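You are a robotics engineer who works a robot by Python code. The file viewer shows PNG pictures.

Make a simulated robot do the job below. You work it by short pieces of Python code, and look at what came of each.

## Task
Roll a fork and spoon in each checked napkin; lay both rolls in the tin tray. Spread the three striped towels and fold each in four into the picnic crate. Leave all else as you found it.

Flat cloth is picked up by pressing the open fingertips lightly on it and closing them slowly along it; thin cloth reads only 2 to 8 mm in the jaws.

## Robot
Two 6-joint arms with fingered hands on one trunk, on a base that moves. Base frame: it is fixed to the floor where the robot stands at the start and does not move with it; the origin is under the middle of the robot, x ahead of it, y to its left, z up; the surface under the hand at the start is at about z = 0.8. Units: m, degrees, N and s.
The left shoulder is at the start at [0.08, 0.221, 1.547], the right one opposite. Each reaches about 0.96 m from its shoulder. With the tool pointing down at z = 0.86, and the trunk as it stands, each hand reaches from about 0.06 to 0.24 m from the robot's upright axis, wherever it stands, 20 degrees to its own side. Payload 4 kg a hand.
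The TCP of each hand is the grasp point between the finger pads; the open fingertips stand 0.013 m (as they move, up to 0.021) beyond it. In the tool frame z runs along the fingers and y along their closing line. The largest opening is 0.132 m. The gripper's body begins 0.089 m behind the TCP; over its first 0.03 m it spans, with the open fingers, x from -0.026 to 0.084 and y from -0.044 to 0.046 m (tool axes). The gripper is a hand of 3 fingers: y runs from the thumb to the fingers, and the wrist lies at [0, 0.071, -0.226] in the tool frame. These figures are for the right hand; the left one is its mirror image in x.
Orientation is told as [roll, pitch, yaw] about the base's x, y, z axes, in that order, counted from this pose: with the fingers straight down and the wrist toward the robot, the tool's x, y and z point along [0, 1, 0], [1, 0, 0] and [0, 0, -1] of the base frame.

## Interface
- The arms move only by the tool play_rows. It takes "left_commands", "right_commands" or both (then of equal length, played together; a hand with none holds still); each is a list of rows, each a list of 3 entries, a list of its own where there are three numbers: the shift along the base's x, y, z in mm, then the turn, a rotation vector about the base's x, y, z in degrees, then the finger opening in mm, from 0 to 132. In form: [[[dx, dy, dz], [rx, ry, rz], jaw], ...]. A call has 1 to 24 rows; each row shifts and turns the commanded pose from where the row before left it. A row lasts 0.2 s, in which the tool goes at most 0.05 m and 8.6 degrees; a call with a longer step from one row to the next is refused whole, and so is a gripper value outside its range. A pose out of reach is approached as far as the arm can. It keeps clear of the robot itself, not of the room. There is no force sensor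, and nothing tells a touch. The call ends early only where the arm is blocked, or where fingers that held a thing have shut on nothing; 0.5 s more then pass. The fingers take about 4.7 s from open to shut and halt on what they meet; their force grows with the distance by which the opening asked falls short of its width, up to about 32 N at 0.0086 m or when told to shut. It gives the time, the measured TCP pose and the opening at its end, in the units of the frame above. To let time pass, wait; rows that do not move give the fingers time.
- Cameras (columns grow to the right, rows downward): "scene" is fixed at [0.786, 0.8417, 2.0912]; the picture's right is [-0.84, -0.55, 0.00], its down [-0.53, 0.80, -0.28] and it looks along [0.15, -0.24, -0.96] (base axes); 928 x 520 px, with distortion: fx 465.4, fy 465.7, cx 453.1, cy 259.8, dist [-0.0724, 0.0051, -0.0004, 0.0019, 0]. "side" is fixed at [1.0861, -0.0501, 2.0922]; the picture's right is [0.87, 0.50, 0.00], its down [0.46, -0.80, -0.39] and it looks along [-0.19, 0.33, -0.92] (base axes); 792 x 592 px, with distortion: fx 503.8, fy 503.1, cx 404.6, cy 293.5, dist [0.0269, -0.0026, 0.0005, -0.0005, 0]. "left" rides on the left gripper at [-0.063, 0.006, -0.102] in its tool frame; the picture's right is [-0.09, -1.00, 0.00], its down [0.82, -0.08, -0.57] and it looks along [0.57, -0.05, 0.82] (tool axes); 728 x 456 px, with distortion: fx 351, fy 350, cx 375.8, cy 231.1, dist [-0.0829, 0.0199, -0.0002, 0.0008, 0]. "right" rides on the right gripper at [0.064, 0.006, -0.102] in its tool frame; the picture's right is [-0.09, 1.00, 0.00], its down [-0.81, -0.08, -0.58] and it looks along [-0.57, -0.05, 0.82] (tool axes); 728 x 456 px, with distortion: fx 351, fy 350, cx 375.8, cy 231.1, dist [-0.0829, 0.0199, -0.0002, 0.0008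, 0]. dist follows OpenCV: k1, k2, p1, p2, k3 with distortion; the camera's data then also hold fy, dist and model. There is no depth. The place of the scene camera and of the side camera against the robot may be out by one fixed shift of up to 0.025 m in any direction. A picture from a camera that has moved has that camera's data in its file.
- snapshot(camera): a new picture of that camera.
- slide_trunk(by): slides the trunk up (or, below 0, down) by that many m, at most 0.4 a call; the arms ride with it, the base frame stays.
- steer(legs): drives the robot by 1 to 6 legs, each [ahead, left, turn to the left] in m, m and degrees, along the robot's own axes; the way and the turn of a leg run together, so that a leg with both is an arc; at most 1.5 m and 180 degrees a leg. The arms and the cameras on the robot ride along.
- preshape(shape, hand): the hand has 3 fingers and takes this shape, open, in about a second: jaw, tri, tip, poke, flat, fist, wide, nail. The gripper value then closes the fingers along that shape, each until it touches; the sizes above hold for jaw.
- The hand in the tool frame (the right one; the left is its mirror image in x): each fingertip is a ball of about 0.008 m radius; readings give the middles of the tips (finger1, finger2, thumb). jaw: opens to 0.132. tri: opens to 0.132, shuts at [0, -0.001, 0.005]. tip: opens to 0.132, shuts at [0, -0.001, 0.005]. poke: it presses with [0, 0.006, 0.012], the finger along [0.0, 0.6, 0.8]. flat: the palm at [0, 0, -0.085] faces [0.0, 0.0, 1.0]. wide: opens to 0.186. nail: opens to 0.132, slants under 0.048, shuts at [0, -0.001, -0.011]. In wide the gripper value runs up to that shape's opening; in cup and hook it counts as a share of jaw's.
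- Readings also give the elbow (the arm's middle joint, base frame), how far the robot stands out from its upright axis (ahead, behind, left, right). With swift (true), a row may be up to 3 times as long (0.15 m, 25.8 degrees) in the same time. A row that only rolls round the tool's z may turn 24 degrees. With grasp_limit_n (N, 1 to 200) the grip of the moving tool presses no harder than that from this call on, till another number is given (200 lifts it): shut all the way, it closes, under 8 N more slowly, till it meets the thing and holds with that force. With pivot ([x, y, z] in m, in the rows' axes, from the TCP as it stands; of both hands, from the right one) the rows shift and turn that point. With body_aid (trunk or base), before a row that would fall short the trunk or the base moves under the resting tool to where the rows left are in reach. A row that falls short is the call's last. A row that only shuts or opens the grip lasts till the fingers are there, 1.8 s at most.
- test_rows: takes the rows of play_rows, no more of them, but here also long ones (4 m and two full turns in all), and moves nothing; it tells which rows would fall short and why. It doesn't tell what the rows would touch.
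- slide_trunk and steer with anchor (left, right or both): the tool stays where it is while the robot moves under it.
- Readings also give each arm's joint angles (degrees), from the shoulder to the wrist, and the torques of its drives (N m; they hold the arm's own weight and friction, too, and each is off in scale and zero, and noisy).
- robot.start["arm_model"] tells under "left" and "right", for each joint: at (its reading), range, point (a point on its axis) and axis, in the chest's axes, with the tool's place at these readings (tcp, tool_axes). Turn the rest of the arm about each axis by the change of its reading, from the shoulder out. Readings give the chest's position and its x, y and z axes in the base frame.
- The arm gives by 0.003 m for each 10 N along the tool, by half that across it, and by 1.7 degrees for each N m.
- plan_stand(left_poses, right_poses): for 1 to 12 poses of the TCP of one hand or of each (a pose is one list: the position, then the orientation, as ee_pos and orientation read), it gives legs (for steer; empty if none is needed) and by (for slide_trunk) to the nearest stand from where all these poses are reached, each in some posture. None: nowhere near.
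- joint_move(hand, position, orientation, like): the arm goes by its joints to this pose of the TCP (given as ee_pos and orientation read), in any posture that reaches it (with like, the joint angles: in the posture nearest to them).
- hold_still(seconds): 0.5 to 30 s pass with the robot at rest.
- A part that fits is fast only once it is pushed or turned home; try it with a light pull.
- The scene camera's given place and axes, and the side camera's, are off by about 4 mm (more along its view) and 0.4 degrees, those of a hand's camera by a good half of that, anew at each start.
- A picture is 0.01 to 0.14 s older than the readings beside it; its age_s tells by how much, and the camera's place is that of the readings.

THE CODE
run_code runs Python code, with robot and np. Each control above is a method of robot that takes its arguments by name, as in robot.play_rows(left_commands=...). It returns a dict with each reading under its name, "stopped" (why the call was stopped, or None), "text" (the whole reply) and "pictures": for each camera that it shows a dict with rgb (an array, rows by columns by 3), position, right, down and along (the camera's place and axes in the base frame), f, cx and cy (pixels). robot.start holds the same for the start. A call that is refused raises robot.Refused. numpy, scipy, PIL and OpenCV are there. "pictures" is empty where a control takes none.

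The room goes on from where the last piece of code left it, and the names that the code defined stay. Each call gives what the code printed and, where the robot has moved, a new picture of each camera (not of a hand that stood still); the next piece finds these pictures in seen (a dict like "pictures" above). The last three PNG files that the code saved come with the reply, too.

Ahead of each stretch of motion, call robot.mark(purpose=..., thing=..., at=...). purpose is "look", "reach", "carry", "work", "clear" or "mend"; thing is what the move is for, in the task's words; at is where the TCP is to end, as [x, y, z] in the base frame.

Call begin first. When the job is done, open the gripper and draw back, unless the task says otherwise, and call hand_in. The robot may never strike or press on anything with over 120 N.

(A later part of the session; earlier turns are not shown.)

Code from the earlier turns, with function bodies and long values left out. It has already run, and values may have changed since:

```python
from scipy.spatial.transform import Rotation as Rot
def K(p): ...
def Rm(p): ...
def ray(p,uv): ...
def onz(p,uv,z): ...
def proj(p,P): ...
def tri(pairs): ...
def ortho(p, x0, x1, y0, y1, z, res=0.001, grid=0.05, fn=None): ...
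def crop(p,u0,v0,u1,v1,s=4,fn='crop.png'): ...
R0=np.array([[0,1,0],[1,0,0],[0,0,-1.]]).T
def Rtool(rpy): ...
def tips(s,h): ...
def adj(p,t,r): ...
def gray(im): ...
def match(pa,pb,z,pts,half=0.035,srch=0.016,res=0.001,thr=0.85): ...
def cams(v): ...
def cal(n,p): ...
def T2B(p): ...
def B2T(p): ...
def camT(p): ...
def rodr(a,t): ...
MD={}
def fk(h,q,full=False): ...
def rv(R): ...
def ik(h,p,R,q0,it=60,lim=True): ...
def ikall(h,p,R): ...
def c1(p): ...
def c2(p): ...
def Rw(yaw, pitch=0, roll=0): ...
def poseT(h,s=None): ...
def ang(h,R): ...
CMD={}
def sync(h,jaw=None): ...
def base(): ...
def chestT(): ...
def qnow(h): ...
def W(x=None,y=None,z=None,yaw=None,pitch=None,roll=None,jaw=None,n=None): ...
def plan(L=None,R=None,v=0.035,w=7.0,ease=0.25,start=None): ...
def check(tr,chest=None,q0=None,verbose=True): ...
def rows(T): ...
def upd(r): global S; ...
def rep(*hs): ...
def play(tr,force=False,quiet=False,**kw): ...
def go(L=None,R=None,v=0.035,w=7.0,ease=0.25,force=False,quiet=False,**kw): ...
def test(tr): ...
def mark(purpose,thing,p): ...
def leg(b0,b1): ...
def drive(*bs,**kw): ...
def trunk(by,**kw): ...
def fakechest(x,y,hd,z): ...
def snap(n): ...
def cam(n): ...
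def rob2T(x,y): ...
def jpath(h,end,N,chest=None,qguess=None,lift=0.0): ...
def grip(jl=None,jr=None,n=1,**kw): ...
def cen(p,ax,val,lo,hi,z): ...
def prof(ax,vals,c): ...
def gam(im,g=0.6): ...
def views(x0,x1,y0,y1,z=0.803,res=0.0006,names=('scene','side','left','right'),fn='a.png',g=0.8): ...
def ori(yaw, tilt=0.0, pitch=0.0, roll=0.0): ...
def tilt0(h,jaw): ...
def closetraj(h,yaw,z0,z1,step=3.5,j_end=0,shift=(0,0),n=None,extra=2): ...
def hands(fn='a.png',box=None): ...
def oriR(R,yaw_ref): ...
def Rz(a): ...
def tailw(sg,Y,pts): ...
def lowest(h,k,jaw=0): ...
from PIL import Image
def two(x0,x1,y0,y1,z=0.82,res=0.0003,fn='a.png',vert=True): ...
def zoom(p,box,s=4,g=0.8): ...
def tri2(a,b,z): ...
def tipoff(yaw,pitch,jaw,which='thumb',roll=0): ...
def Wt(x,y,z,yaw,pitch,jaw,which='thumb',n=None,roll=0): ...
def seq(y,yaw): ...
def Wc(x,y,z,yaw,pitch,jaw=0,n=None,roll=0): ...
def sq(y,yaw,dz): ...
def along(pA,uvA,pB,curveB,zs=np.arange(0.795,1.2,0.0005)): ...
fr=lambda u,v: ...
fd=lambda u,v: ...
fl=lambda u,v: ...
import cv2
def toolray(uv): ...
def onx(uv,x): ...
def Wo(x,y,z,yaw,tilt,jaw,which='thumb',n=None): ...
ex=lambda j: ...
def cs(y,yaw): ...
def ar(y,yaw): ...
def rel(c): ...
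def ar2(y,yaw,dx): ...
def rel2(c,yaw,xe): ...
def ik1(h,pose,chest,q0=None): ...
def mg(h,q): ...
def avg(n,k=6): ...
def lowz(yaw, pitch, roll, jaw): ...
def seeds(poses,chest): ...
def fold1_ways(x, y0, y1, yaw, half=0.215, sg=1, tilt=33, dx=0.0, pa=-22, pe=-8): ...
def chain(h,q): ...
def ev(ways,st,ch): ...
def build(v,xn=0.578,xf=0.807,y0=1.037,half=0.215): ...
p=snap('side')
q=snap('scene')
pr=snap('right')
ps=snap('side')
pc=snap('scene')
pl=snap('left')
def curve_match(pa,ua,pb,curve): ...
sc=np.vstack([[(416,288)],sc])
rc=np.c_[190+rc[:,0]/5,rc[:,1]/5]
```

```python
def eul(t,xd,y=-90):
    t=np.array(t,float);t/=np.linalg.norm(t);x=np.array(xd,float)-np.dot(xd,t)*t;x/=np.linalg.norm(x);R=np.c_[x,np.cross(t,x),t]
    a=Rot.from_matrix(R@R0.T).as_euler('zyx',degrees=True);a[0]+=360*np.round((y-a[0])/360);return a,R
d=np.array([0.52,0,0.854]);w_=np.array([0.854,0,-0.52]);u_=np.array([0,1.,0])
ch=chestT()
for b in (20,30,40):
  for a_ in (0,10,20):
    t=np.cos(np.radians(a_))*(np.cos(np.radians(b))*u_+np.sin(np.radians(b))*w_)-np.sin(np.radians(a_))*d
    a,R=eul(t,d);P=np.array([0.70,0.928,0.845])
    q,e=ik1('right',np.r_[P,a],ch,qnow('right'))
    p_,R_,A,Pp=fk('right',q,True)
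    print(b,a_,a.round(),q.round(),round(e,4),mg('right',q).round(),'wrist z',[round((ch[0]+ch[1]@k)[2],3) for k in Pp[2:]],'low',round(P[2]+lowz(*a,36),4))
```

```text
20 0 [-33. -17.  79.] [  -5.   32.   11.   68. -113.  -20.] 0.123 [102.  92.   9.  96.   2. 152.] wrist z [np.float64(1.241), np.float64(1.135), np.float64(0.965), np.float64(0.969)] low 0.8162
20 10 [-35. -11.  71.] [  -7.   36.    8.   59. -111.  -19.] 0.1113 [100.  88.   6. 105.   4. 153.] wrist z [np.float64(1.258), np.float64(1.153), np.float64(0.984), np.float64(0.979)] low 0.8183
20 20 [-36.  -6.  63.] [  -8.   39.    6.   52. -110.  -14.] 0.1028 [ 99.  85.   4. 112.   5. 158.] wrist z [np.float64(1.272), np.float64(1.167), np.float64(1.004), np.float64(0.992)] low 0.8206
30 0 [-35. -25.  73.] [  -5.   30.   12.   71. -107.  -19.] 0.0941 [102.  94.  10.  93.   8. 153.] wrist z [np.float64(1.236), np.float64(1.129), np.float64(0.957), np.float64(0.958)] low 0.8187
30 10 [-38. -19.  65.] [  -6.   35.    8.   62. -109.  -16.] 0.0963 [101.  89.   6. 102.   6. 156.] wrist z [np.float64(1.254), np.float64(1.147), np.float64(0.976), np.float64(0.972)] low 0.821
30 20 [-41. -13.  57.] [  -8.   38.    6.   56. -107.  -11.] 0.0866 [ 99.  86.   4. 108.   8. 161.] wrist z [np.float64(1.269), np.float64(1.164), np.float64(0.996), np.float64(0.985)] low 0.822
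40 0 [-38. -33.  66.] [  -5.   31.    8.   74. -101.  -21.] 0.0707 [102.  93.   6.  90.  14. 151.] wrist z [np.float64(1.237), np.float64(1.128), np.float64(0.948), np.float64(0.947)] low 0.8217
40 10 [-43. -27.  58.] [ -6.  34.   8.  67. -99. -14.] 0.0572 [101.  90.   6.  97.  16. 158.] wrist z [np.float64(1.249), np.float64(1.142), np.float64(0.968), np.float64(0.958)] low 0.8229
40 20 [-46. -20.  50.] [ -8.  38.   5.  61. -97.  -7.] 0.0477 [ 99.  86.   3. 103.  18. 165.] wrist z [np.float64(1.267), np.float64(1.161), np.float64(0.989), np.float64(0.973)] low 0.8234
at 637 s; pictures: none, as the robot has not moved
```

```python
b0=base()
for cz in (1.46,1.42,1.38,1.34):
  ch=fakechest(*b0,cz)
  ql,el=ik1('left',CMD['left'],ch,qnow('left'));print('cz',cz,'left',ql.round(),round(el,4),mg('left',ql).round())
  for b,a_ in ((25,10),(30,10),(30,20),(35,15)):
    t=np.cos(np.radians(a_))*(np.cos(np.radians(b))*u_+np.sin(np.radians(b))*w_)-np.sin(np.radians(a_))*d
    a,R=eul(t,d);P=np.array([0.70,0.928,0.845])
    q,e=ik1('right',np.r_[P,a],ch,qnow('right'))
    p_,R_,A,Pp=fk('right',q,True)
    print('  ',b,a_,a.round(),q.round(),round(e,4),mg('right',q).round(),'wrist',[(ch[0]+ch[1]@k).round(3).tolist() for k in Pp[4:]])
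print(MD['right']['rg'])
```

```text
cz 1.46 left [-13.  18.  98.  23. -80. 126.] 0.0001 [ 94.  84.  49. 141.  35.  46.]
   25 10 [-37. -15.  68.] [  -6.   38.    9.   65. -113.  -12.] 0.0458 [101.  86.   7.  99.   2. 160.] wrist [[0.662, 0.707, 0.931], [0.644, 0.775, 0.929]]
   30 10 [-38. -19.  65.] [  -6.   38.    9.   66. -111.  -11.] 0.0368 [101.  86.   7.  98.   4. 161.] wrist [[0.658, 0.707, 0.927], [0.642, 0.775, 0.925]]
   30 20 [-41. -13.  57.] [  -8.   41.    7.   59. -110.   -5.] 0.029 [ 99.  83.   5. 105.   5. 167.] wrist [[0.685, 0.714, 0.951], [0.664, 0.78, 0.942]]
   35 15 [-42. -20.  57.] [  -7.   35.   17.   66. -108.   -2.] 0.0093 [100.  89.  15.  98.   7. 170.] wrist [[0.668, 0.711, 0.936], [0.654, 0.779, 0.927]]
cz 1.42 left [-13.  21. 101.  22. -86. 128.] 0.0 [ 94.  87.  46. 142.  29.  44.]
   25 10 [-37. -15.  68.] [  -6.   40.   10.   67. -115.   -9.] 0.033 [101.  84.   8.  97.   0. 163.] wrist [[0.68, 0.701, 0.91], [0.662, 0.768, 0.91]]
   30 10 [-38. -19.  65.] [  -6.   38.   12.   68. -113.   -7.] 0.0015 [101.  86.  10.  96.   2. 165.] wrist [[0.677, 0.701, 0.906], [0.661, 0.769, 0.904]]
   30 20 [-41. -13.  57.] [  -8.   35.   25.   65. -115.    6.] 0.0031 [ 99.  89.  23.  99.   0. 166.] wrist [[0.702, 0.709, 0.934], [0.681, 0.775, 0.925]]
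   35 15 [-42. -20.  57.] [  -7.   26.   40.   71. -113.   12.] 0.0001 [100.  92.  38.  93.   2. 160.] wrist [[0.673, 0.709, 0.93], [0.66, 0.777, 0.922]]
cz 1.38 left [-13.  24. 104.  22. -91. 130.] 0.0 [ 94.  90.  43. 142.  24.  42.]
   25 10 [-37. -15.  68.] [  -6.   34.   27.   72. -115.    3.] 0.0436 [101.  90.  25.  92.   0. 169.] wrist [[0.695, 0.695, 0.894], [0.681, 0.764, 0.892]]
   30 10 [-38. -19.  65.] [  -6.   26.   43.   77. -115.   13.] 0.0254 [101.  92.  41.  87.   0. 159.] wrist [[0.678, 0.7, 0.904], [0.666, 0.769, 0.901]]
   30 20 [-41. -13.  57.] [  -8.   28.   46.   71. -115.   20.] 0.0378 [ 99.  94.  44.  93.   0. 152.] wrist [[0.702, 0.708, 0.934], [0.687, 0.775, 0.923]]
   35 15 [-42. -20.  57.] [  -7.   22.   54.   75. -115.   22.] 0.0071 [100.  88.  52.  89.   0. 150.] wrist [[0.673, 0.709, 0.93], [0.661, 0.777, 0.921]]
cz 1.34 left [-13.  27. 107.  23. -97. 132.] 0.0 [ 94.  93.  40. 141.  18.  40.]
   25 10 [-37. -15.  68.] [  -6.   27.   47.   80. -115.   18.] 0.0648 [101.  93.  45.  84.   0. 154.] wrist [[0.694, 0.693, 0.894], [0.685, 0.763, 0.892]]
   30 10 [-38. -19.  65.] [  -6.   22.   56.   82. -115.   23.] 0.0376 [101.  88.  54.  82.   0. 149.] wrist [[0.678, 0.699, 0.904], [0.669, 0.769, 0.901]]
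   30 20 [-41. -13.  57.] [  -8.   25.   58.   77. -115.   30.] 0.0547 [ 99.  91.  56.  87.   0. 142.] wrist [[0.702, 0.707, 0.935], [0.69, 0.775, 0.924]]
   35 15 [-42. -20.  57.] [  -7.   20.   65.   79. -115.   31.] 0.0189 [100.  86.  63.  85.   0. 141.] wrist [[0.673, 0.709, 0.93], [0.663, 0.777, 0.921]]
[[-107.  107.]
 [ -66.  124.]
 [   2.  147.]
 [-164.  164.]
 [-115.  115.]
 [-172.  172.]]
at 637 s; pictures: none, as the robot has not moved
```

```python
def tool_t(b,a_): return np.cos(np.radians(a_))*(np.cos(np.radians(b))*u_+np.sin(np.radians(b))*w_)-np.sin(np.radians(a_))*d
def marg(h,q):
    g=mg(h,q);g[2]=min(q[2]-20,147-q[2]);return min(g.min(),abs(q[4])-5)
P=np.array([0.70,0.928,0.845]);res=[]
aG,RG=eul(tool_t(30,10),d)
for bx in (0.218,0.27):
  for by in (1.097,1.0,0.9,0.8):
    for hd in (-25,-12,0):
      for cz in (1.54,1.48,1.42):
        ch=fakechest(bx,by,hd,cz)
        ql,el=ik1('left',CMD['left'],ch,qnow('left'));q,e=ik1('right',np.r_[P,aG],ch,np.array([-7,30,40,65,-105,0.]))
        if max(e,el)<0.002:
            gap=np.linalg.norm(chain('left',ql)[:,None]-chain('right',q)[None],axis=2).min()
            print(bx,by,hd,cz,'mL %.0f mR %.0f gap %.3f'%(marg('left',ql),marg('right',q),gap),q.round())
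```

```text
0.218 1.0 -25 1.42 mL 22 mR 8 gap 0.147 [ -17.   27.   34.   79. -107.    6.]
0.218 1.0 -12 1.48 mL 34 mR -2 gap 0.147 [  -3.   28.   18.   74. -105.   -9.]
0.218 1.0 -12 1.42 mL 26 mR 5 gap 0.147 [  -3.   14.   54.   80. -110.   14.]
0.218 1.0 0 1.48 mL 37 mR 5 gap 0.147 [  12.   13.   44.   75. -110.    1.]
0.218 1.0 0 1.42 mL 29 mR 2 gap 0.147 [  12.    6.   65.   80. -113.   16.]
0.218 0.9 -25 1.42 mL 15 mR 15 gap 0.147 [-29.  26.  35.  85. -97.   8.]
0.218 0.9 -12 1.48 mL 26 mR 3 gap 0.147 [-17.  26.  23.  84. -95.  -5.]
0.218 0.9 -12 1.42 mL 18 mR 18 gap 0.147 [-17.  13.  55.  86. -97.  16.]
0.218 0.9 0 1.48 mL 29 mR 18 gap 0.147 [ -3.  11.  46.  84. -97.   4.]
0.218 0.9 0 1.42 mL 22 mR 16 gap 0.147 [ -3.   4.  67.  86. -99.  18.]
0.218 0.8 -25 1.42 mL 7 mR 2 gap 0.147 [-41.  33.  22.  91. -87.   3.]
0.218 0.8 -12 1.42 mL 11 mR 29 gap 0.147 [-29.  17.  49.  91. -85.  14.]
0.218 0.8 0 1.48 mL 22 mR 20 gap 0.147 [-18.  16.  40.  92. -85.   3.]
0.218 0.8 0 1.42 mL 15 mR 30 gap 0.147 [-18.   8.  63.  91. -85.  18.]
0.27 1.0 -25 1.48 mL 31 mR -5 gap 0.147 [ -16.   30.   15.   74. -104.  -10.]
0.27 1.0 -25 1.42 mL 21 mR 6 gap 0.147 [ -16.   14.   54.   81. -109.   14.]
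0.27 1.0 -12 1.48 mL 33 mR 7 gap 0.147 [  -2.   12.   46.   76. -108.    2.]
0.27 1.0 -12 1.42 mL 24 mR 4 gap 0.147 [  -2.    5.   67.   81. -111.   17.]
0.27 1.0 0 1.54 mL 43 mR -0 gap 0.147 [  14.   18.   20.   68. -105.  -18.]
0.27 1.0 0 1.48 mL 35 mR 3 gap 0.147 [  14.    3.   57.   75. -112.    4.]
0.27 1.0 0 1.42 mL 27 mR 0 gap 0.147 [  13.   -3.   75.   80. -115.   17.]
0.27 0.9 -25 1.48 mL 23 mR 1 gap 0.147 [-30.  27.  21.  84. -95.  -5.]
0.27 0.9 -25 1.42 mL 14 mR 18 gap 0.147 [-30.  14.  55.  86. -97.  15.]
0.27 0.9 -12 1.48 mL 26 mR 19 gap 0.147 [-17.  11.  47.  85. -96.   5.]
0.27 0.9 -12 1.42 mL 17 mR 18 gap 0.147 [-17.   4.  67.  86. -97.  18.]
0.27 0.9 0 1.54 mL 36 mR 6 gap 0.147 [ -4.  15.  26.  82. -95. -12.]
0.27 0.9 0 1.48 mL 28 mR 18 gap 0.147 [ -4.   2.  58.  84. -97.   7.]
0.27 0.9 0 1.42 mL 20 mR 17 gap 0.147 [ -4.  -4.  76.  86. -98.  19.]
0.27 0.8 -25 1.42 mL 6 mR 29 gap 0.147 [-43.  18.  49.  91. -85.  14.]
0.27 0.8 -12 1.48 mL 18 mR 20 gap 0.147 [-32.  16.  40.  93. -84.   3.]
0.27 0.8 -12 1.42 mL 10 mR 32 gap 0.147 [-32.   8.  63.  91. -83.  18.]
0.27 0.8 0 1.48 mL 20 mR 32 gap 0.147 [-21.   5.  54.  93. -83.   7.]
0.27 0.8 0 1.42 mL 12 mR 33 gap 0.147 [-21.  -1.  73.  91. -82.  19.]
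at 637 s; pictures: none, as the robot has not moved
```

```python
ch=chestT()
for b,a_ in ((15,10),(20,0),(20,10),(20,20),(30,0),(30,10),(30,20),(40,10)):
    a,R=eul(tool_t(b,a_),-d,90)
    q,e=ik1('right',np.r_[P,a],ch,np.array([-10,20,60,20,-60,-120.]))
    p_,R_,A,Pp=fk('right',q,True)
    body=np.array([[x,y,z] for x,y in((0.084,-0.012),(0.084,0.024),(-0.026,-0.044),(0.026,-0.046),(0.026,0.046)) for z in(-0.089,-0.119)])@R.T+P
    gap=np.linalg.norm(chain('left',qnow('left'))[:,None]-chain('right',q)[None],axis=2).min()
    print(b,a_,a.round(),q.round(),round(e,4),'m %.0f gap %.3f'%(marg('right',q),gap),'body z %.3f'%body[:,2].min(),'low %.3f'%(P[2]+lowz(*a,36)),[(ch[0]+ch[1]@k).round(3).tolist() for k in Pp[4:]])
# fold with the right hand at yaw +90
def build2(v,sg,xn=0.61,xf=0.822,y0=0.9,half=0.215):
    bx,by,hd,cz,y1,paL,peL,paR,peR=v
    uL,dL=fold1_ways(xf,y0,y1,90,half,sg=sg,pa=paL,pe=peL,tilt=32);uR,dR=fold1_ways(xn,y0,y1,90,half,sg=sg,pa=paR,pe=peR,tilt=32)
    return {'left':uL[-1:]+dL,'right':uR[-1:]+dR},fakechest(bx,by,hd,cz)
def ev2(ways,ch,q0,vb=False):
    cp,cR=ch;q=dict(q0);m=999;err=0;gap=9
    for i in range(len(ways['left'])):
        for h in q:
            k=ways[h][i]['v']
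            q[h],e=ik(h,cR.T@(np.array(k[:3])-cp),cR.T@Rw(*k[3:6]),q[h],40);err=max(err,e);m=min(m,marg(h,q[h]))
        g=np.linalg.norm(chain('left',q['left'])[:,None]-chain('right',q['right'])[None],axis=2).min();gap=min(gap,g)
        if vb: print(q['left'].round(),q['right'].round(),round(g,3))
        if err>0.003: return -1,err,gap
    return m,err,gap
q0={'left':qnow('left'),'right':np.array([-10,0,100,-10,-60,-90.])}
for sg,y1s in((1,(0.95,1.05)),(-1,(0.65,0.72,0.8))):
  for y1 in y1s:
    for paR,peR in((-30,-15),(-15,-10),(0,0)):
        print(sg,y1,paR,peR,np.round(ev2(*build2([*b0,1.54,y1,-16,-10,paR,peR],sg),q0),3))
```

```text
15 10 [146.  -7.  74.] [  -7.   22.   30.   77.  -45. -172.] 0.1799 m 0 gap 0.180 body z 0.795 low 0.827 [[0.596, 0.73, 0.965], [0.641, 0.766, 0.925]]
20 0 [147. -17.  79.] [  -6.   27.   12.  101.  -44. -172.] 0.2046 m -8 gap 0.155 body z 0.783 low 0.827 [[0.565, 0.734, 0.933], [0.617, 0.767, 0.899]]
20 10 [145. -11.  71.] [  -7.   27.   17.   86.  -41. -172.] 0.1729 m -3 gap 0.168 body z 0.800 low 0.828 [[0.597, 0.735, 0.954], [0.644, 0.768, 0.914]]
20 20 [144.  -6.  63.] [ -10.   22.   34.   63.  -41. -172.] 0.0489 m 0 gap 0.187 body z 0.818 low 0.830 [[0.622, 0.752, 0.983], [0.663, 0.784, 0.937]]
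30 0 [145. -25.  73.] [  -8.   17.   30.  100.  -34. -172.] 0.1688 m 0 gap 0.169 body z 0.791 low 0.829 [[0.552, 0.757, 0.931], [0.608, 0.781, 0.896]]
30 10 [142. -19.  65.] [ -11.   12.   46.   70.  -32. -172.] 0.0237 m 0 gap 0.202 body z 0.809 low 0.831 [[0.573, 0.771, 0.968], [0.624, 0.794, 0.926]]
30 20 [139. -13.  57.] [ -13.   12.   52.   48.  -35. -160.] 0.0 m 12 gap 0.194 body z 0.827 low 0.831 [[0.597, 0.78, 0.998], [0.642, 0.801, 0.949]]
40 10 [137. -27.  58.] [ -16.    5.   58.   52.  -21. -154.] 0.0001 m 16 gap 0.208 body z 0.817 low 0.833 [[0.552, 0.803, 0.981], [0.606, 0.815, 0.937]]
1 0.95 -30 -15 [-0.384  0.     0.145]
1 0.95 -15 -10 [-1.     0.007  0.124]
1 0.95 0 0 [-1.     0.02   0.091]
1 1.05 -30 -15 [-1.     0.033  0.114]
1 1.05 -15 -10 [-1.     0.038  0.086]
1 1.05 0 0 [-1.     0.017  0.062]
-1 0.65 -30 -15 [-1.     0.053  0.165]
-1 0.65 -15 -10 [-1.     0.053  0.135]
-1 0.65 0 0 [-1.     0.005  0.1  ]
-1 0.72 -30 -15 [-1.     0.005  0.143]
-1 0.72 -15 -10 [-1.     0.005  0.12 ]
-1 0.72 0 0 [-1.     0.038  0.091]
-1 0.8 -30 -15 [-1.     0.046  0.107]
-1 0.8 -15 -10 [-1.     0.016  0.094]
-1 0.8 0 0 [-1.     0.066  0.073]
at 637 s; pictures: none, as the robot has not moved
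```

```python
def build3(v,xn=0.622,xf=0.835,y0=0.9,half=0.215):
    bx,by,hd,cz,y1,paL,peL,paR,peR=v
    uL,dL=fold1_ways(xf,y0,y1,90,half,pa=paL,pe=peL,tilt=32);uR,dR=fold1_ways(xn,y0,y1,-90,half,pa=paR,pe=peR,tilt=32)
    return {'left':uL[-1:]+dL,'right':uR[-1:]+dR},fakechest(bx,by,hd,cz)
q0={'left':qnow('left'),'right':qnow('right')}
out=[]
import itertools,time
t0=time.time()
for bx,by,hd,cz in itertools.product((0.27,0.31,0.35),(0.85,0.92),(-25,-12),(1.54,1.49)):
    ch=fakechest(bx,by,hd,cz)
    ql,el=ik1('left',CMD['left'],ch,qnow('left'));q,e=ik1('right',np.r_[P,aG],ch,np.array([-7,30,40,65,-105,0.]))
    if max(e,el)>0.002: continue
    m0=min(marg('left',ql),marg('right',q))
    best=max(((ev2(*build3([bx,by,hd,cz,by+dy,-16,-10,pa,-10]),q0),dy,pa) for dy in(-0.04,0.02) for pa in(-15,-30)),key=lambda r:min(r[0][0],(r[0][2]-0.12)*600))
    print(bx,by,hd,cz,'regrip %.0f'%m0,'fold',np.round(best[0],3),best[1:])
print(time.time()-t0)
```

```text
0.27 0.85 -12 1.49 regrip 19 fold [8.45  0.    0.141] (-0.04, -30)
0.27 0.92 -12 1.49 regrip 17 fold [8.45  0.    0.141] (-0.04, -30)
0.31 0.85 -25 1.49 regrip 14 fold [9.463 0.    0.139] (-0.04, -30)
0.31 0.85 -12 1.49 regrip 23 fold [5.617 0.    0.141] (-0.04, -30)
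0.31 0.92 -25 1.49 regrip 17 fold [9.463 0.    0.139] (-0.04, -30)
0.31 0.92 -12 1.54 regrip 1 fold [11.502  0.     0.141] (-0.04, -30)
0.31 0.92 -12 1.49 regrip 17 fold [5.617 0.    0.141] (-0.04, -30)
0.35 0.85 -25 1.49 regrip 14 fold [6.962 0.    0.141] (-0.04, -30)
0.35 0.85 -12 1.54 regrip 15 fold [9.31  0.    0.135] (0.02, -30)
0.35 0.85 -12 1.49 regrip 21 fold [3.239 0.    0.124] (0.02, -15)
0.35 0.92 -25 1.49 regrip 17 fold [6.962 0.    0.141] (-0.04, -30)
0.35 0.92 -12 1.54 regrip 19 fold [9.31  0.    0.135] (0.02, -30)
0.35 0.92 -12 1.49 regrip 17 fold [3.239 0.    0.124] (0.02, -15)
0.8218271732330322
at 637 s; pictures: none, as the robot has not moved
```

```python
out=[]
for bx,by,hd in itertools.product((0.33,0.36,0.39),(0.88,0.93),(-24,-18,-12,-6)):
    cz=1.54;ch=fakechest(bx,by,hd,cz)
    ql,el=ik1('left',CMD['left'],ch,qnow('left'));q,e=ik1('right',np.r_[P,aG],ch,np.array([-7,30,40,65,-105,0.]))
    if max(e,el)>0.002: continue
    m0=min(marg('left',ql),marg('right',q))
    best=max(((ev2(*build3([bx,by,hd,cz,by+dy,paL,peL,pa,pe],xn=0.63,xf=0.843),q0),dy,paL,peL,pa,pe) for dy in(-0.08,-0.03,0.02) for paL,peL in((-16,-10),(-5,0)) for pa,pe in((-10,-5),(-20,-10),(-30,-20))),key=lambda r:min(r[0][0],(r[0][2]-0.12)*600))
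    print(bx,by,hd,cz,'regrip %.0f'%m0,q.round(),'fold',np.round(best[0],3),best[1:])
```

```text
0.33 0.88 -18 1.54 regrip -8 [-28.  22.  12.  87. -91. -18.] fold [14.851  0.     0.159] (-0.03, -16, -10, -30, -20)
0.33 0.88 -12 1.54 regrip 10 [-22.  12.  30.  87. -91. -10.] fold [12.496  0.     0.159] (-0.03, -16, -10, -30, -20)
0.33 0.88 -6 1.54 regrip 19 [-16.   6.  39.  87. -91.  -7.] fold [9.968 0.    0.141] (0.02, -16, -10, -20, -10)
0.33 0.93 -18 1.54 regrip -7 [-19.  22.  13.  80. -96. -19.] fold [14.851  0.     0.159] (-0.03, -16, -10, -30, -20)
0.33 0.93 -12 1.54 regrip 12 [-13.  11.  32.  80. -97. -10.] fold [12.496  0.     0.159] (-0.03, -16, -10, -30, -20)
0.33 0.93 -6 1.54 regrip 17 [ -6.   5.  40.  80. -98.  -8.] fold [9.968 0.    0.141] (0.02, -16, -10, -20, -10)
0.36 0.88 -24 1.54 regrip -4 [-34.  20.  16.  87. -91. -16.] fold [14.42   0.     0.159] (-0.03, -16, -10, -30, -20)
0.36 0.88 -18 1.54 regrip 13 [-28.  11.  33.  87. -91.  -9.] fold [12.488  0.     0.159] (-0.03, -16, -10, -30, -20)
0.36 0.88 -12 1.54 regrip 20 [-23.   5.  40.  88. -91.  -7.] fold [9.313 0.    0.159] (-0.03, -16, -10, -30, -20)
0.36 0.88 -6 1.54 regrip 24 [-17.   0.  46.  88. -91.  -6.] fold [7.828 0.    0.158] (0.02, -16, -10, -30, -20)
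0.36 0.93 -24 1.54 regrip 2 [-25.  17.  22.  80. -97. -14.] fold [14.42   0.     0.159] (-0.03, -16, -10, -30, -20)
0.36 0.93 -18 1.54 regrip 14 [-19.   9.  34.  81. -97.  -9.] fold [12.488  0.     0.159] (-0.03, -16, -10, -30, -20)
0.36 0.93 -12 1.54 regrip 17 [-13.   4.  42.  81. -98.  -7.] fold [9.313 0.    0.159] (-0.03, -16, -10, -30, -20)
0.36 0.93 -6 1.54 regrip 16 [ -6.  -0.  47.  80. -99.  -7.] fold [7.828 0.    0.158] (0.02, -16, -10, -30, -20)
0.39 0.88 -24 1.54 regrip 15 [-35.   9.  35.  88. -91.  -9.] fold [11.898  0.     0.159] (-0.03, -16, -10, -30, -20)
0.39 0.88 -18 1.54 regrip 21 [-29.   4.  42.  88. -90.  -7.] fold [9.134 0.    0.159] (-0.03, -16, -10, -30, -20)
0.39 0.88 -12 1.54 regrip 23 [-24.  -0.  47.  89. -90.  -6.] fold [7.357 0.    0.15 ] (0.02, -16, -10, -30, -20)
0.39 0.88 -6 1.54 regrip 25 [-18.  -4.  52.  89. -90.  -5.] fold [6.391 0.    0.157] (0.02, -16, -10, -30, -20)
0.39 0.93 -24 1.54 regrip 16 [-25.   8.  36.  81. -97.  -9.] fold [11.898  0.     0.159] (-0.03, -16, -10, -30, -20)
0.39 0.93 -18 1.54 regrip 17 [-19.   3.  43.  81. -98.  -7.] fold [9.134 0.    0.159] (-0.03, -16, -10, -30, -20)
0.39 0.93 -12 1.54 regrip 17 [-13.  -1.  48.  81. -98.  -6.] fold [7.357 0.    0.15 ] (0.02, -16, -10, -30, -20)
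0.39 0.93 -6 1.54 regrip 16 [ -6.  -5.  53.  80. -99.  -6.] fold [6.391 0.    0.157] (0.02, -16, -10, -30, -20)
at 637 s; pictures: none, as the robot has not moved
```

```python
mark('mend','yellow striped towel',[0.768,0.743,1.018])
r=drive((0.385,0.92,-22),anchor='left');print(r['stopped'])
CMD['left'][6]=0;CMD['right'][6]=0
rep()
pr=snap('right');ps=snap('side');pc=snap('scene');pl=snap('left')
Image.fromarray(np.hstack([zoom(ps,(440,180,580,310),6,0.8)[:780],zoom(pc,(370,240,500,370),6,0.8)[:780]])).save('b.png')
```

```text
None
left T [0.8213, 0.9042, 1.0187] [90.2, -15.8, 0.5] err mm [0.0, 0.0, 0.0] grip 0.0039 tips [[-0.0118, 0.0057, 0.0037], [0.0122, 0.0056, 0.0033], [0.0002, -0.0058, 0.0019]] q [-7.0, -20.0, 127.0, 28.0, -75.0, 114.0] tau [2.16, 3.0, 0.49, 6.54, 0.46, 0.54, 0.03]
right T [0.7664, 0.7456, 1.0181] [-87.1, -29.4, 1.3] err mm [0.0, 0.0, 0.0] grip 0.0 tips [[0.0118, 0.0046, 0.0046], [-0.0119, 0.0033, 0.0041], [-0.0004, -0.0049, 0.0038]] q [-19.0, -15.0, 119.0, 43.0, -82.0, 76.0] tau [-0.55, -1.3, 0.99, 9.93, 0.54, 0.41, -0.45]
base [0.3847, 0.9161, -21.7] chest z 1.5395 t 642.7
at 645 s; pictures: scene, right, side, b.png
```

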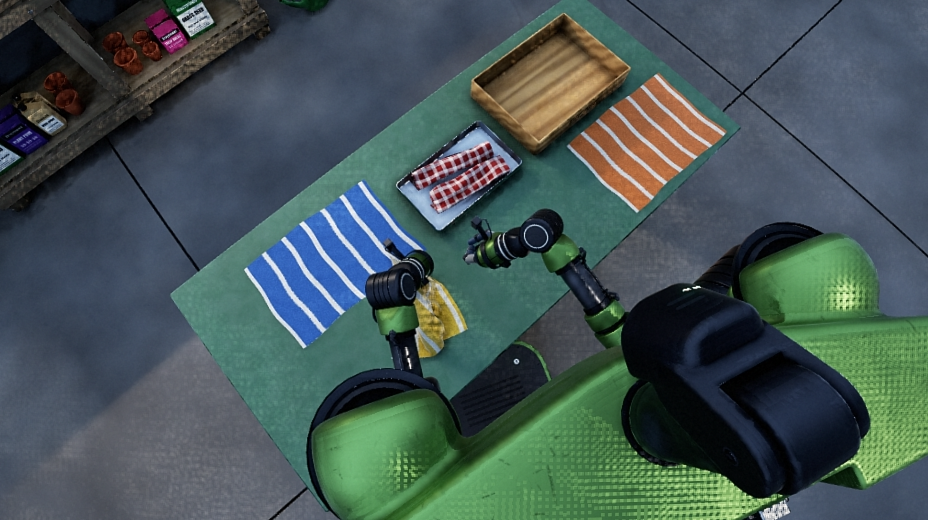

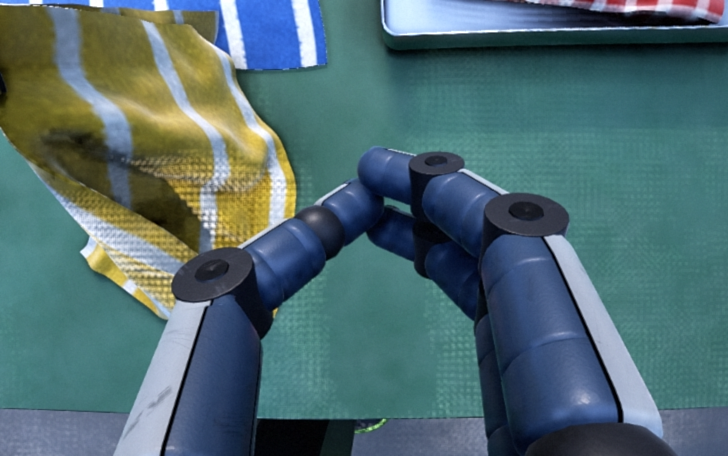

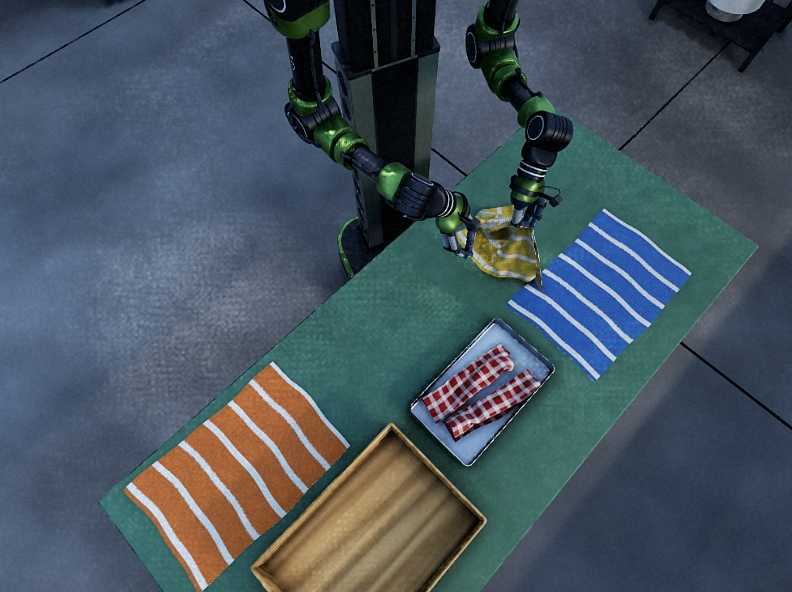

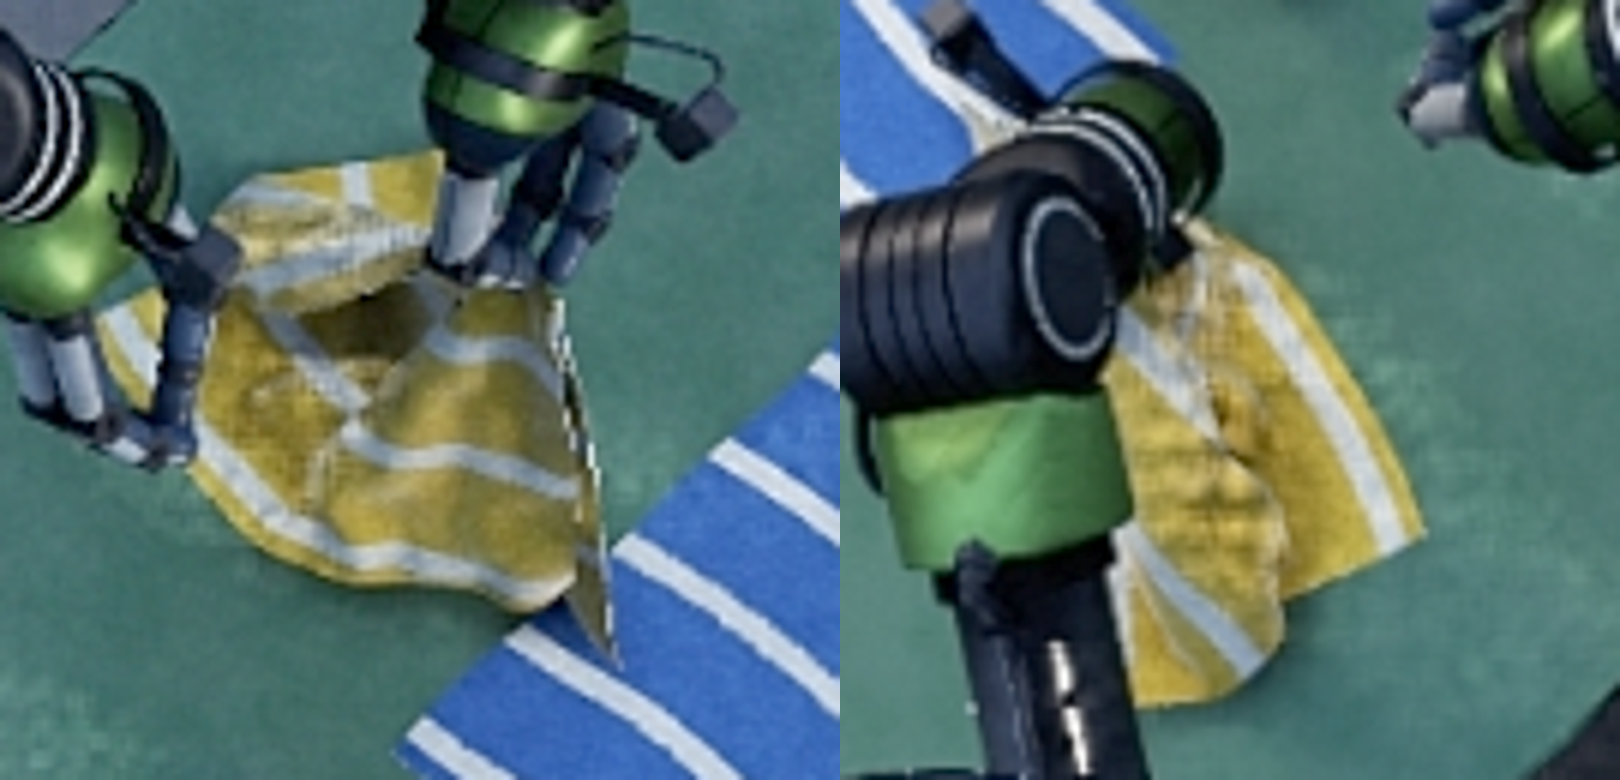

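```python
tG=RG[:,2];print(aG,RG.round(2))
Pp_=P-tG*0.055
mark('mend','yellow striped towel',P)
go(None,[W(0.72,0.80,0.94,-62,-25,35,24),W(*Pp_,*aG,38)],v=0.035,w=7.5)
rep('right')
pr=snap('right');ps=snap('side');pc=snap('scene');pl=snap('left')
im=gam(pr['rgb'],0.7).copy()
for k in [P,[0.678,0.918,0.803],[0.694,0.9144,0.832],[0.709,0.913,0.858],[0.722,0.913,0.88]]:
    u=proj(pr,np.array([k]))[0];cv2.circle(im,(int(u[0]),int(u[1])),3,(255,0,0),-1)
Image.fromarray(im).resize((1456,912)).save('a.png')
```

```text
[-38.40117433 -19.28265371  64.63433768] [[ 0.59  0.74  0.33]
 [ 0.15 -0.5   0.85]
 [ 0.8  -0.45 -0.4 ]]
right 10 rows err 0.0000 margin [88.0, 51.0, 29.0, 87.0, 11.0, 96.0] maxstep 12.0 end [-16.0, 0.0, 52.0, 77.0, -104.0, -2.0]
right T [0.682, 0.8809, 0.8675] [-38.5, -19.4, 64.8] err mm [0.2, -0.1, 0.3] grip 0.0374 tips [[0.012, 0.0273, 0.0047], [-0.0117, 0.0272, 0.0052], [-0.0001, -0.0283, 0.0038]] q [-16.0, -1.0, 53.0, 77.0, -105.0, -2.0] tau [-1.62, 0.41, 0.7, 6.28, 0.41, -0.16, -0.46]
base [0.3846, 0.9162, -21.7] chest z 1.5395 t 648.7
at 649 s; pictures: scene, right, side, a.png
```

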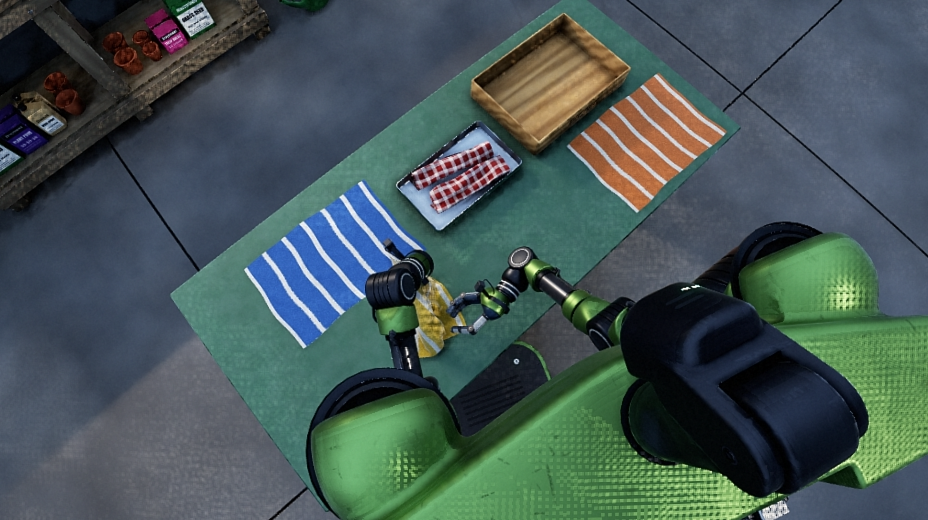

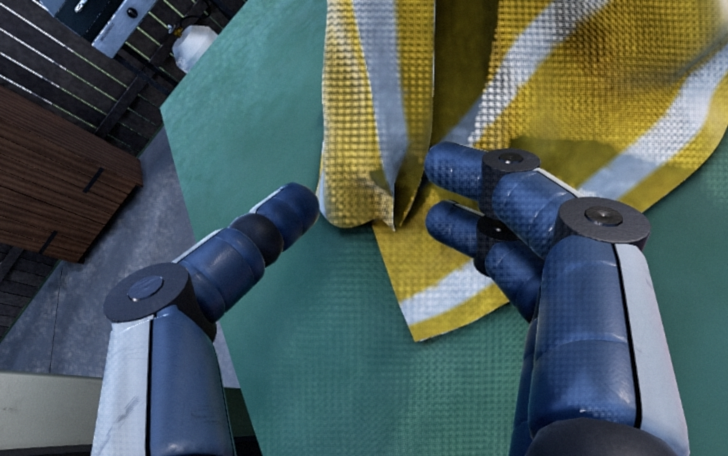

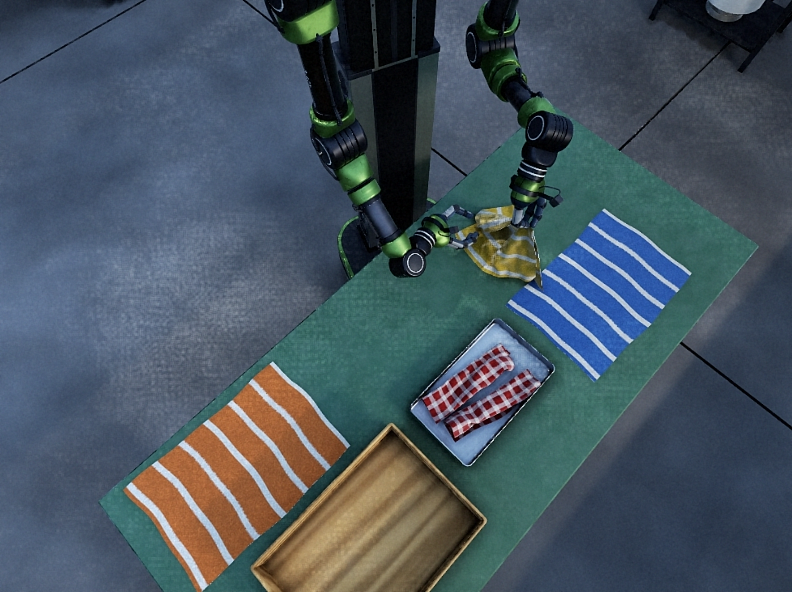

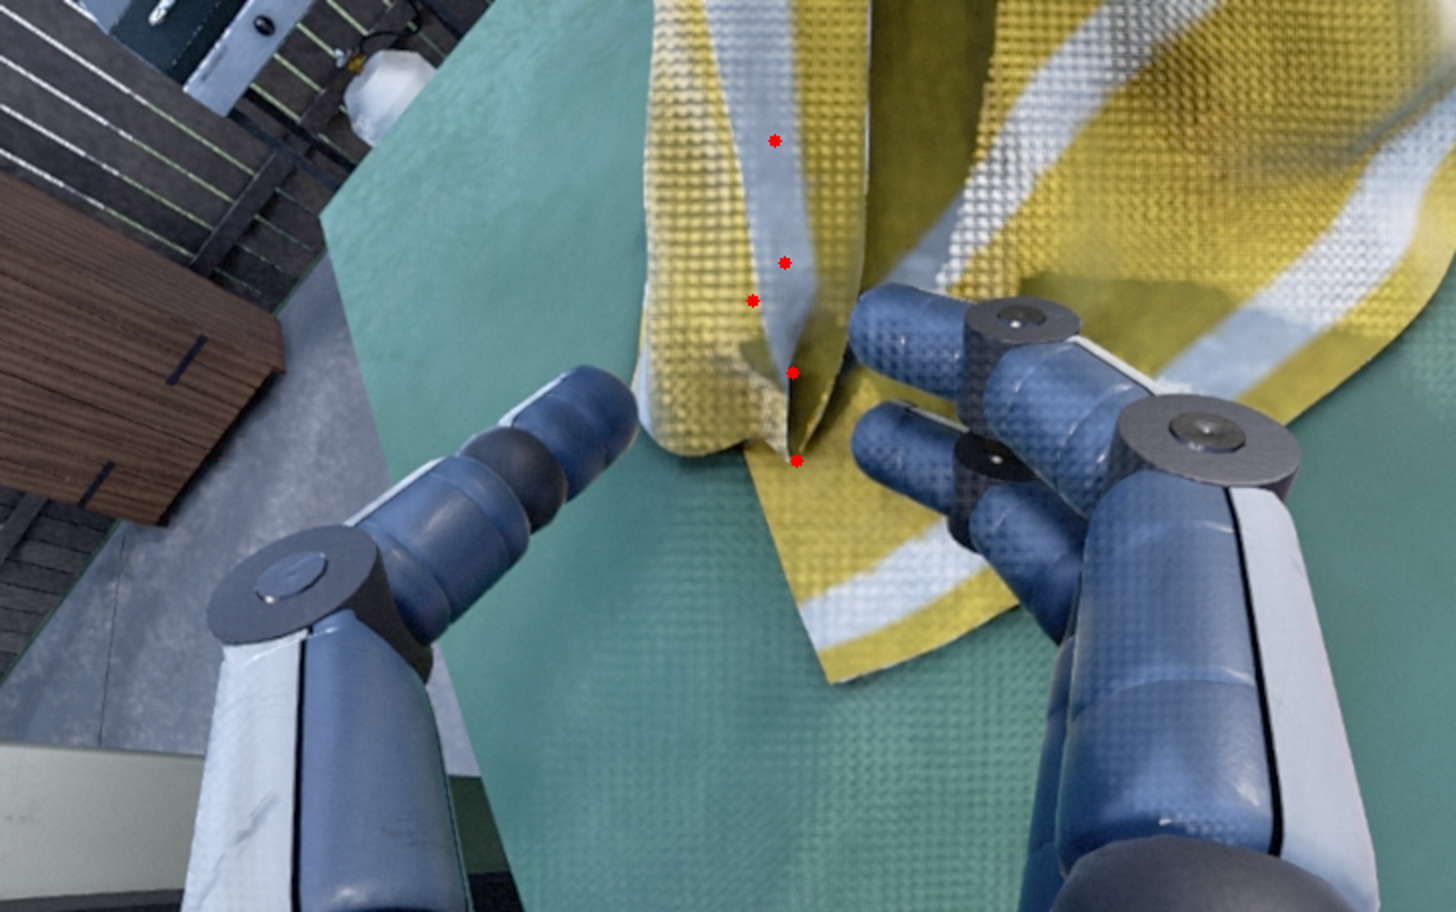

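```python
Pg=P+RG[:,1]*0.003+tG*0.001
print(Pg,Pg[2]+lowz(*aG,44))
go(None,[W(*(Pg-tG*0.02),*aG,44,n=2),W(*Pg,*aG,44,n=2)],v=0.02,quiet=True)
a=gam(snap('right')['rgb'],0.7)
grip(None,0,n=6,grasp_limit_n=15);grip(None,0,n=2)
rep()
Image.fromarray(np.hstack([a,gam(snap('right')['rgb'],0.7)])).save('a.png')
```

```text
[0.70254938 0.92735306 0.8432444 ] 0.8174213371458935
left T [0.8218, 0.9043, 1.0185] [90.2, -15.8, 0.5] err mm [0.5, 0.1, -0.2] grip 0.0039 tips [[-0.0118, 0.0057, 0.0037], [0.0122, 0.0056, 0.0033], [0.0002, -0.0058, 0.0019]] q [-7.0, -20.0, 127.0, 28.0, -75.0, 114.0] tau [1.78, 3.04, 0.21, 6.51, 0.55, 0.58, 0.04]
right T [0.7032, 0.9276, 0.843] [-38.5, -19.3, 64.7] err mm [0.6, 0.3, -0.2] grip 0.0055 tips [[0.0123, 0.007, 0.0033], [-0.0122, 0.0081, 0.0041], [-0.0001, -0.0044, 0.0013]] q [-25.0, 8.0, 36.0, 82.0, -96.0, -9.0] tau [-0.73, 1.81, 1.03, 6.08, 0.47, -0.31, -0.53]
base [0.3846, 0.9162, -21.7] chest z 1.5395 t 652.9
at 653 s; pictures: scene, right, side, a.png
```

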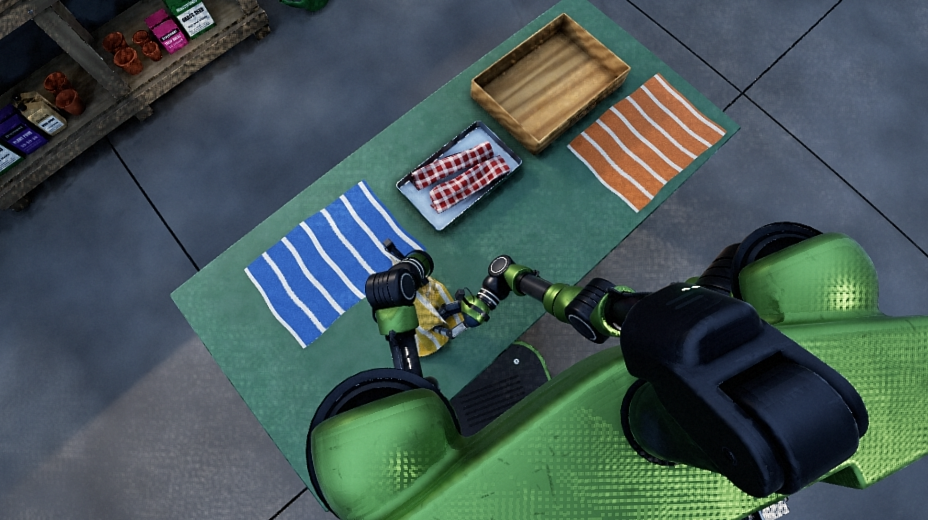

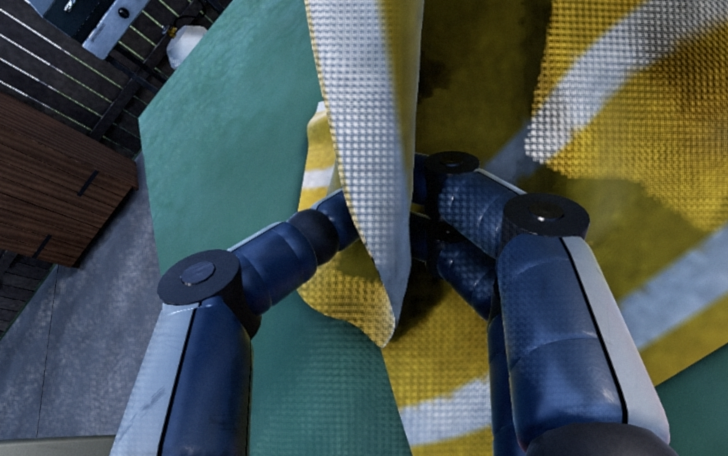

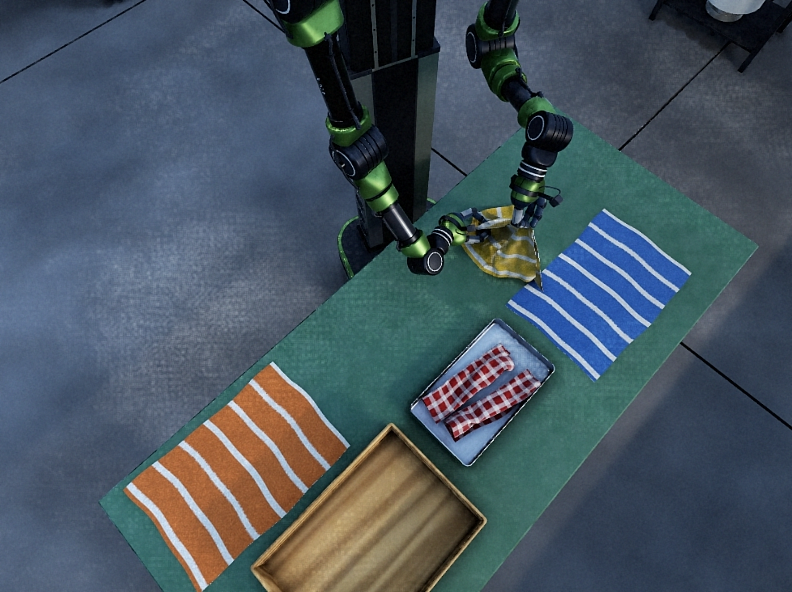

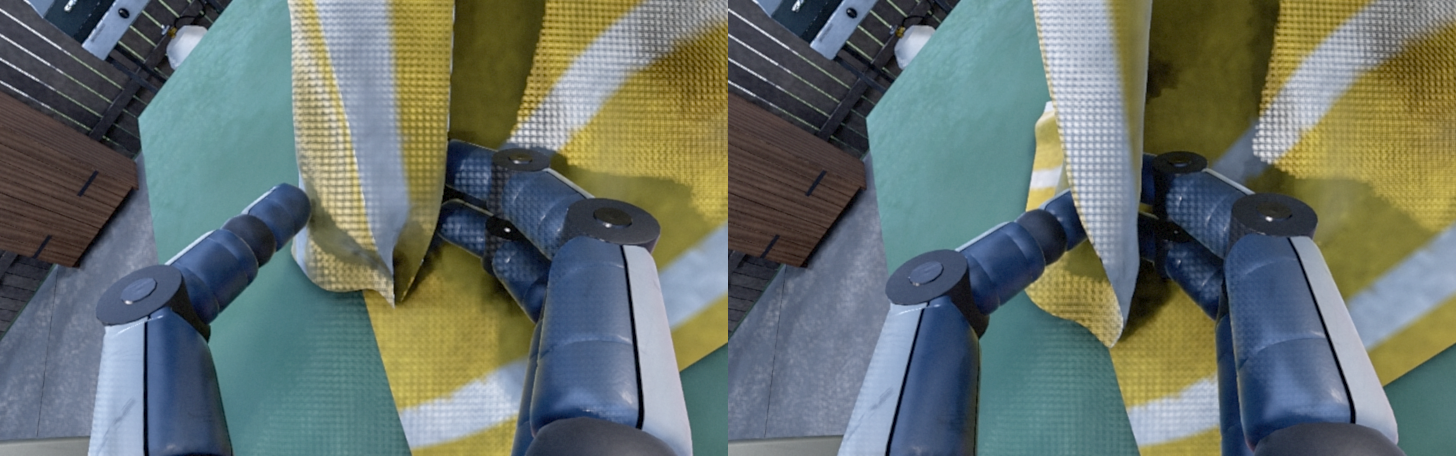

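```python
for h in CMD: CMD[h][6]=0
mark('work','yellow striped towel',[0.835,0.86,1.05])
L=[W(0.823,0.90,1.022,90,-16,0),W(0.828,0.885,1.035,90,-16,0),W(0.835,0.86,1.05,90,-16,0)]
R_=[W(0.672,0.915,0.89,-52,-24,46),W(0.636,0.89,0.965,-72,-27,20),W(0.630,0.86,1.038,-90,-25,0)]
tr=plan(L,R_,v=0.025,w=7)
print(np.linalg.norm(tr['left'][:,:3]-tr['right'][:,:3],axis=1).round(3))
play(tr)
rep()
ps=snap('side');pc=snap('scene')
Image.fromarray(np.hstack([zoom(ps,(420,170,580,300),6,0.8),zoom(pc,(380,230,510,360),6,0.8)])).save('b.png')
```

```text
[0.213 0.211 0.206 0.202 0.2   0.201 0.204 0.205 0.204 0.204 0.205 0.205]
left 11 rows err 0.0001 margin [94.0, 47.0, 21.0, 136.0, 37.0, 50.0] maxstep 1.0 end [-13.0, -12.0, 126.0, 24.0, -78.0, 122.0]
right 11 rows err 0.0001 margin [52.0, 36.0, 13.0, 82.0, 19.0, 61.0] maxstep 19.0 end [-55.0, -29.0, 134.0, 24.0, -65.0, 111.0]
arm gap (axes) 0.143
left T [0.8358, 0.8601, 1.0498] [90.2, -16.0, 0.2] err mm [0.8, 0.1, -0.2] grip 0.0035 tips [[-0.0118, 0.0057, 0.0037], [0.0122, 0.0056, 0.0033], [0.0002, -0.0058, 0.0019]] q [-14.0, -13.0, 126.0, 24.0, -78.0, 122.0] tau [1.99, 5.12, 0.47, 6.16, 0.48, 0.63, 0.04]
right T [0.6302, 0.8594, 1.0383] [-90.2, -25.3, -0.1] err mm [0.2, -0.6, 0.3] grip 0.0051 tips [[0.0123, 0.007, 0.0033], [-0.012, 0.0075, 0.0035], [-0.0001, -0.0044, 0.0013]] q [-56.0, -30.0, 134.0, 23.0, -64.0, 112.0] tau [0.64, -4.39, 0.63, 8.85, 0.26, 0.63, -0.47]
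base [0.3846, 0.9162, -21.7] chest z 1.5395 t 656.4
at 658 s; pictures: scene, right, left, side, b.png
```

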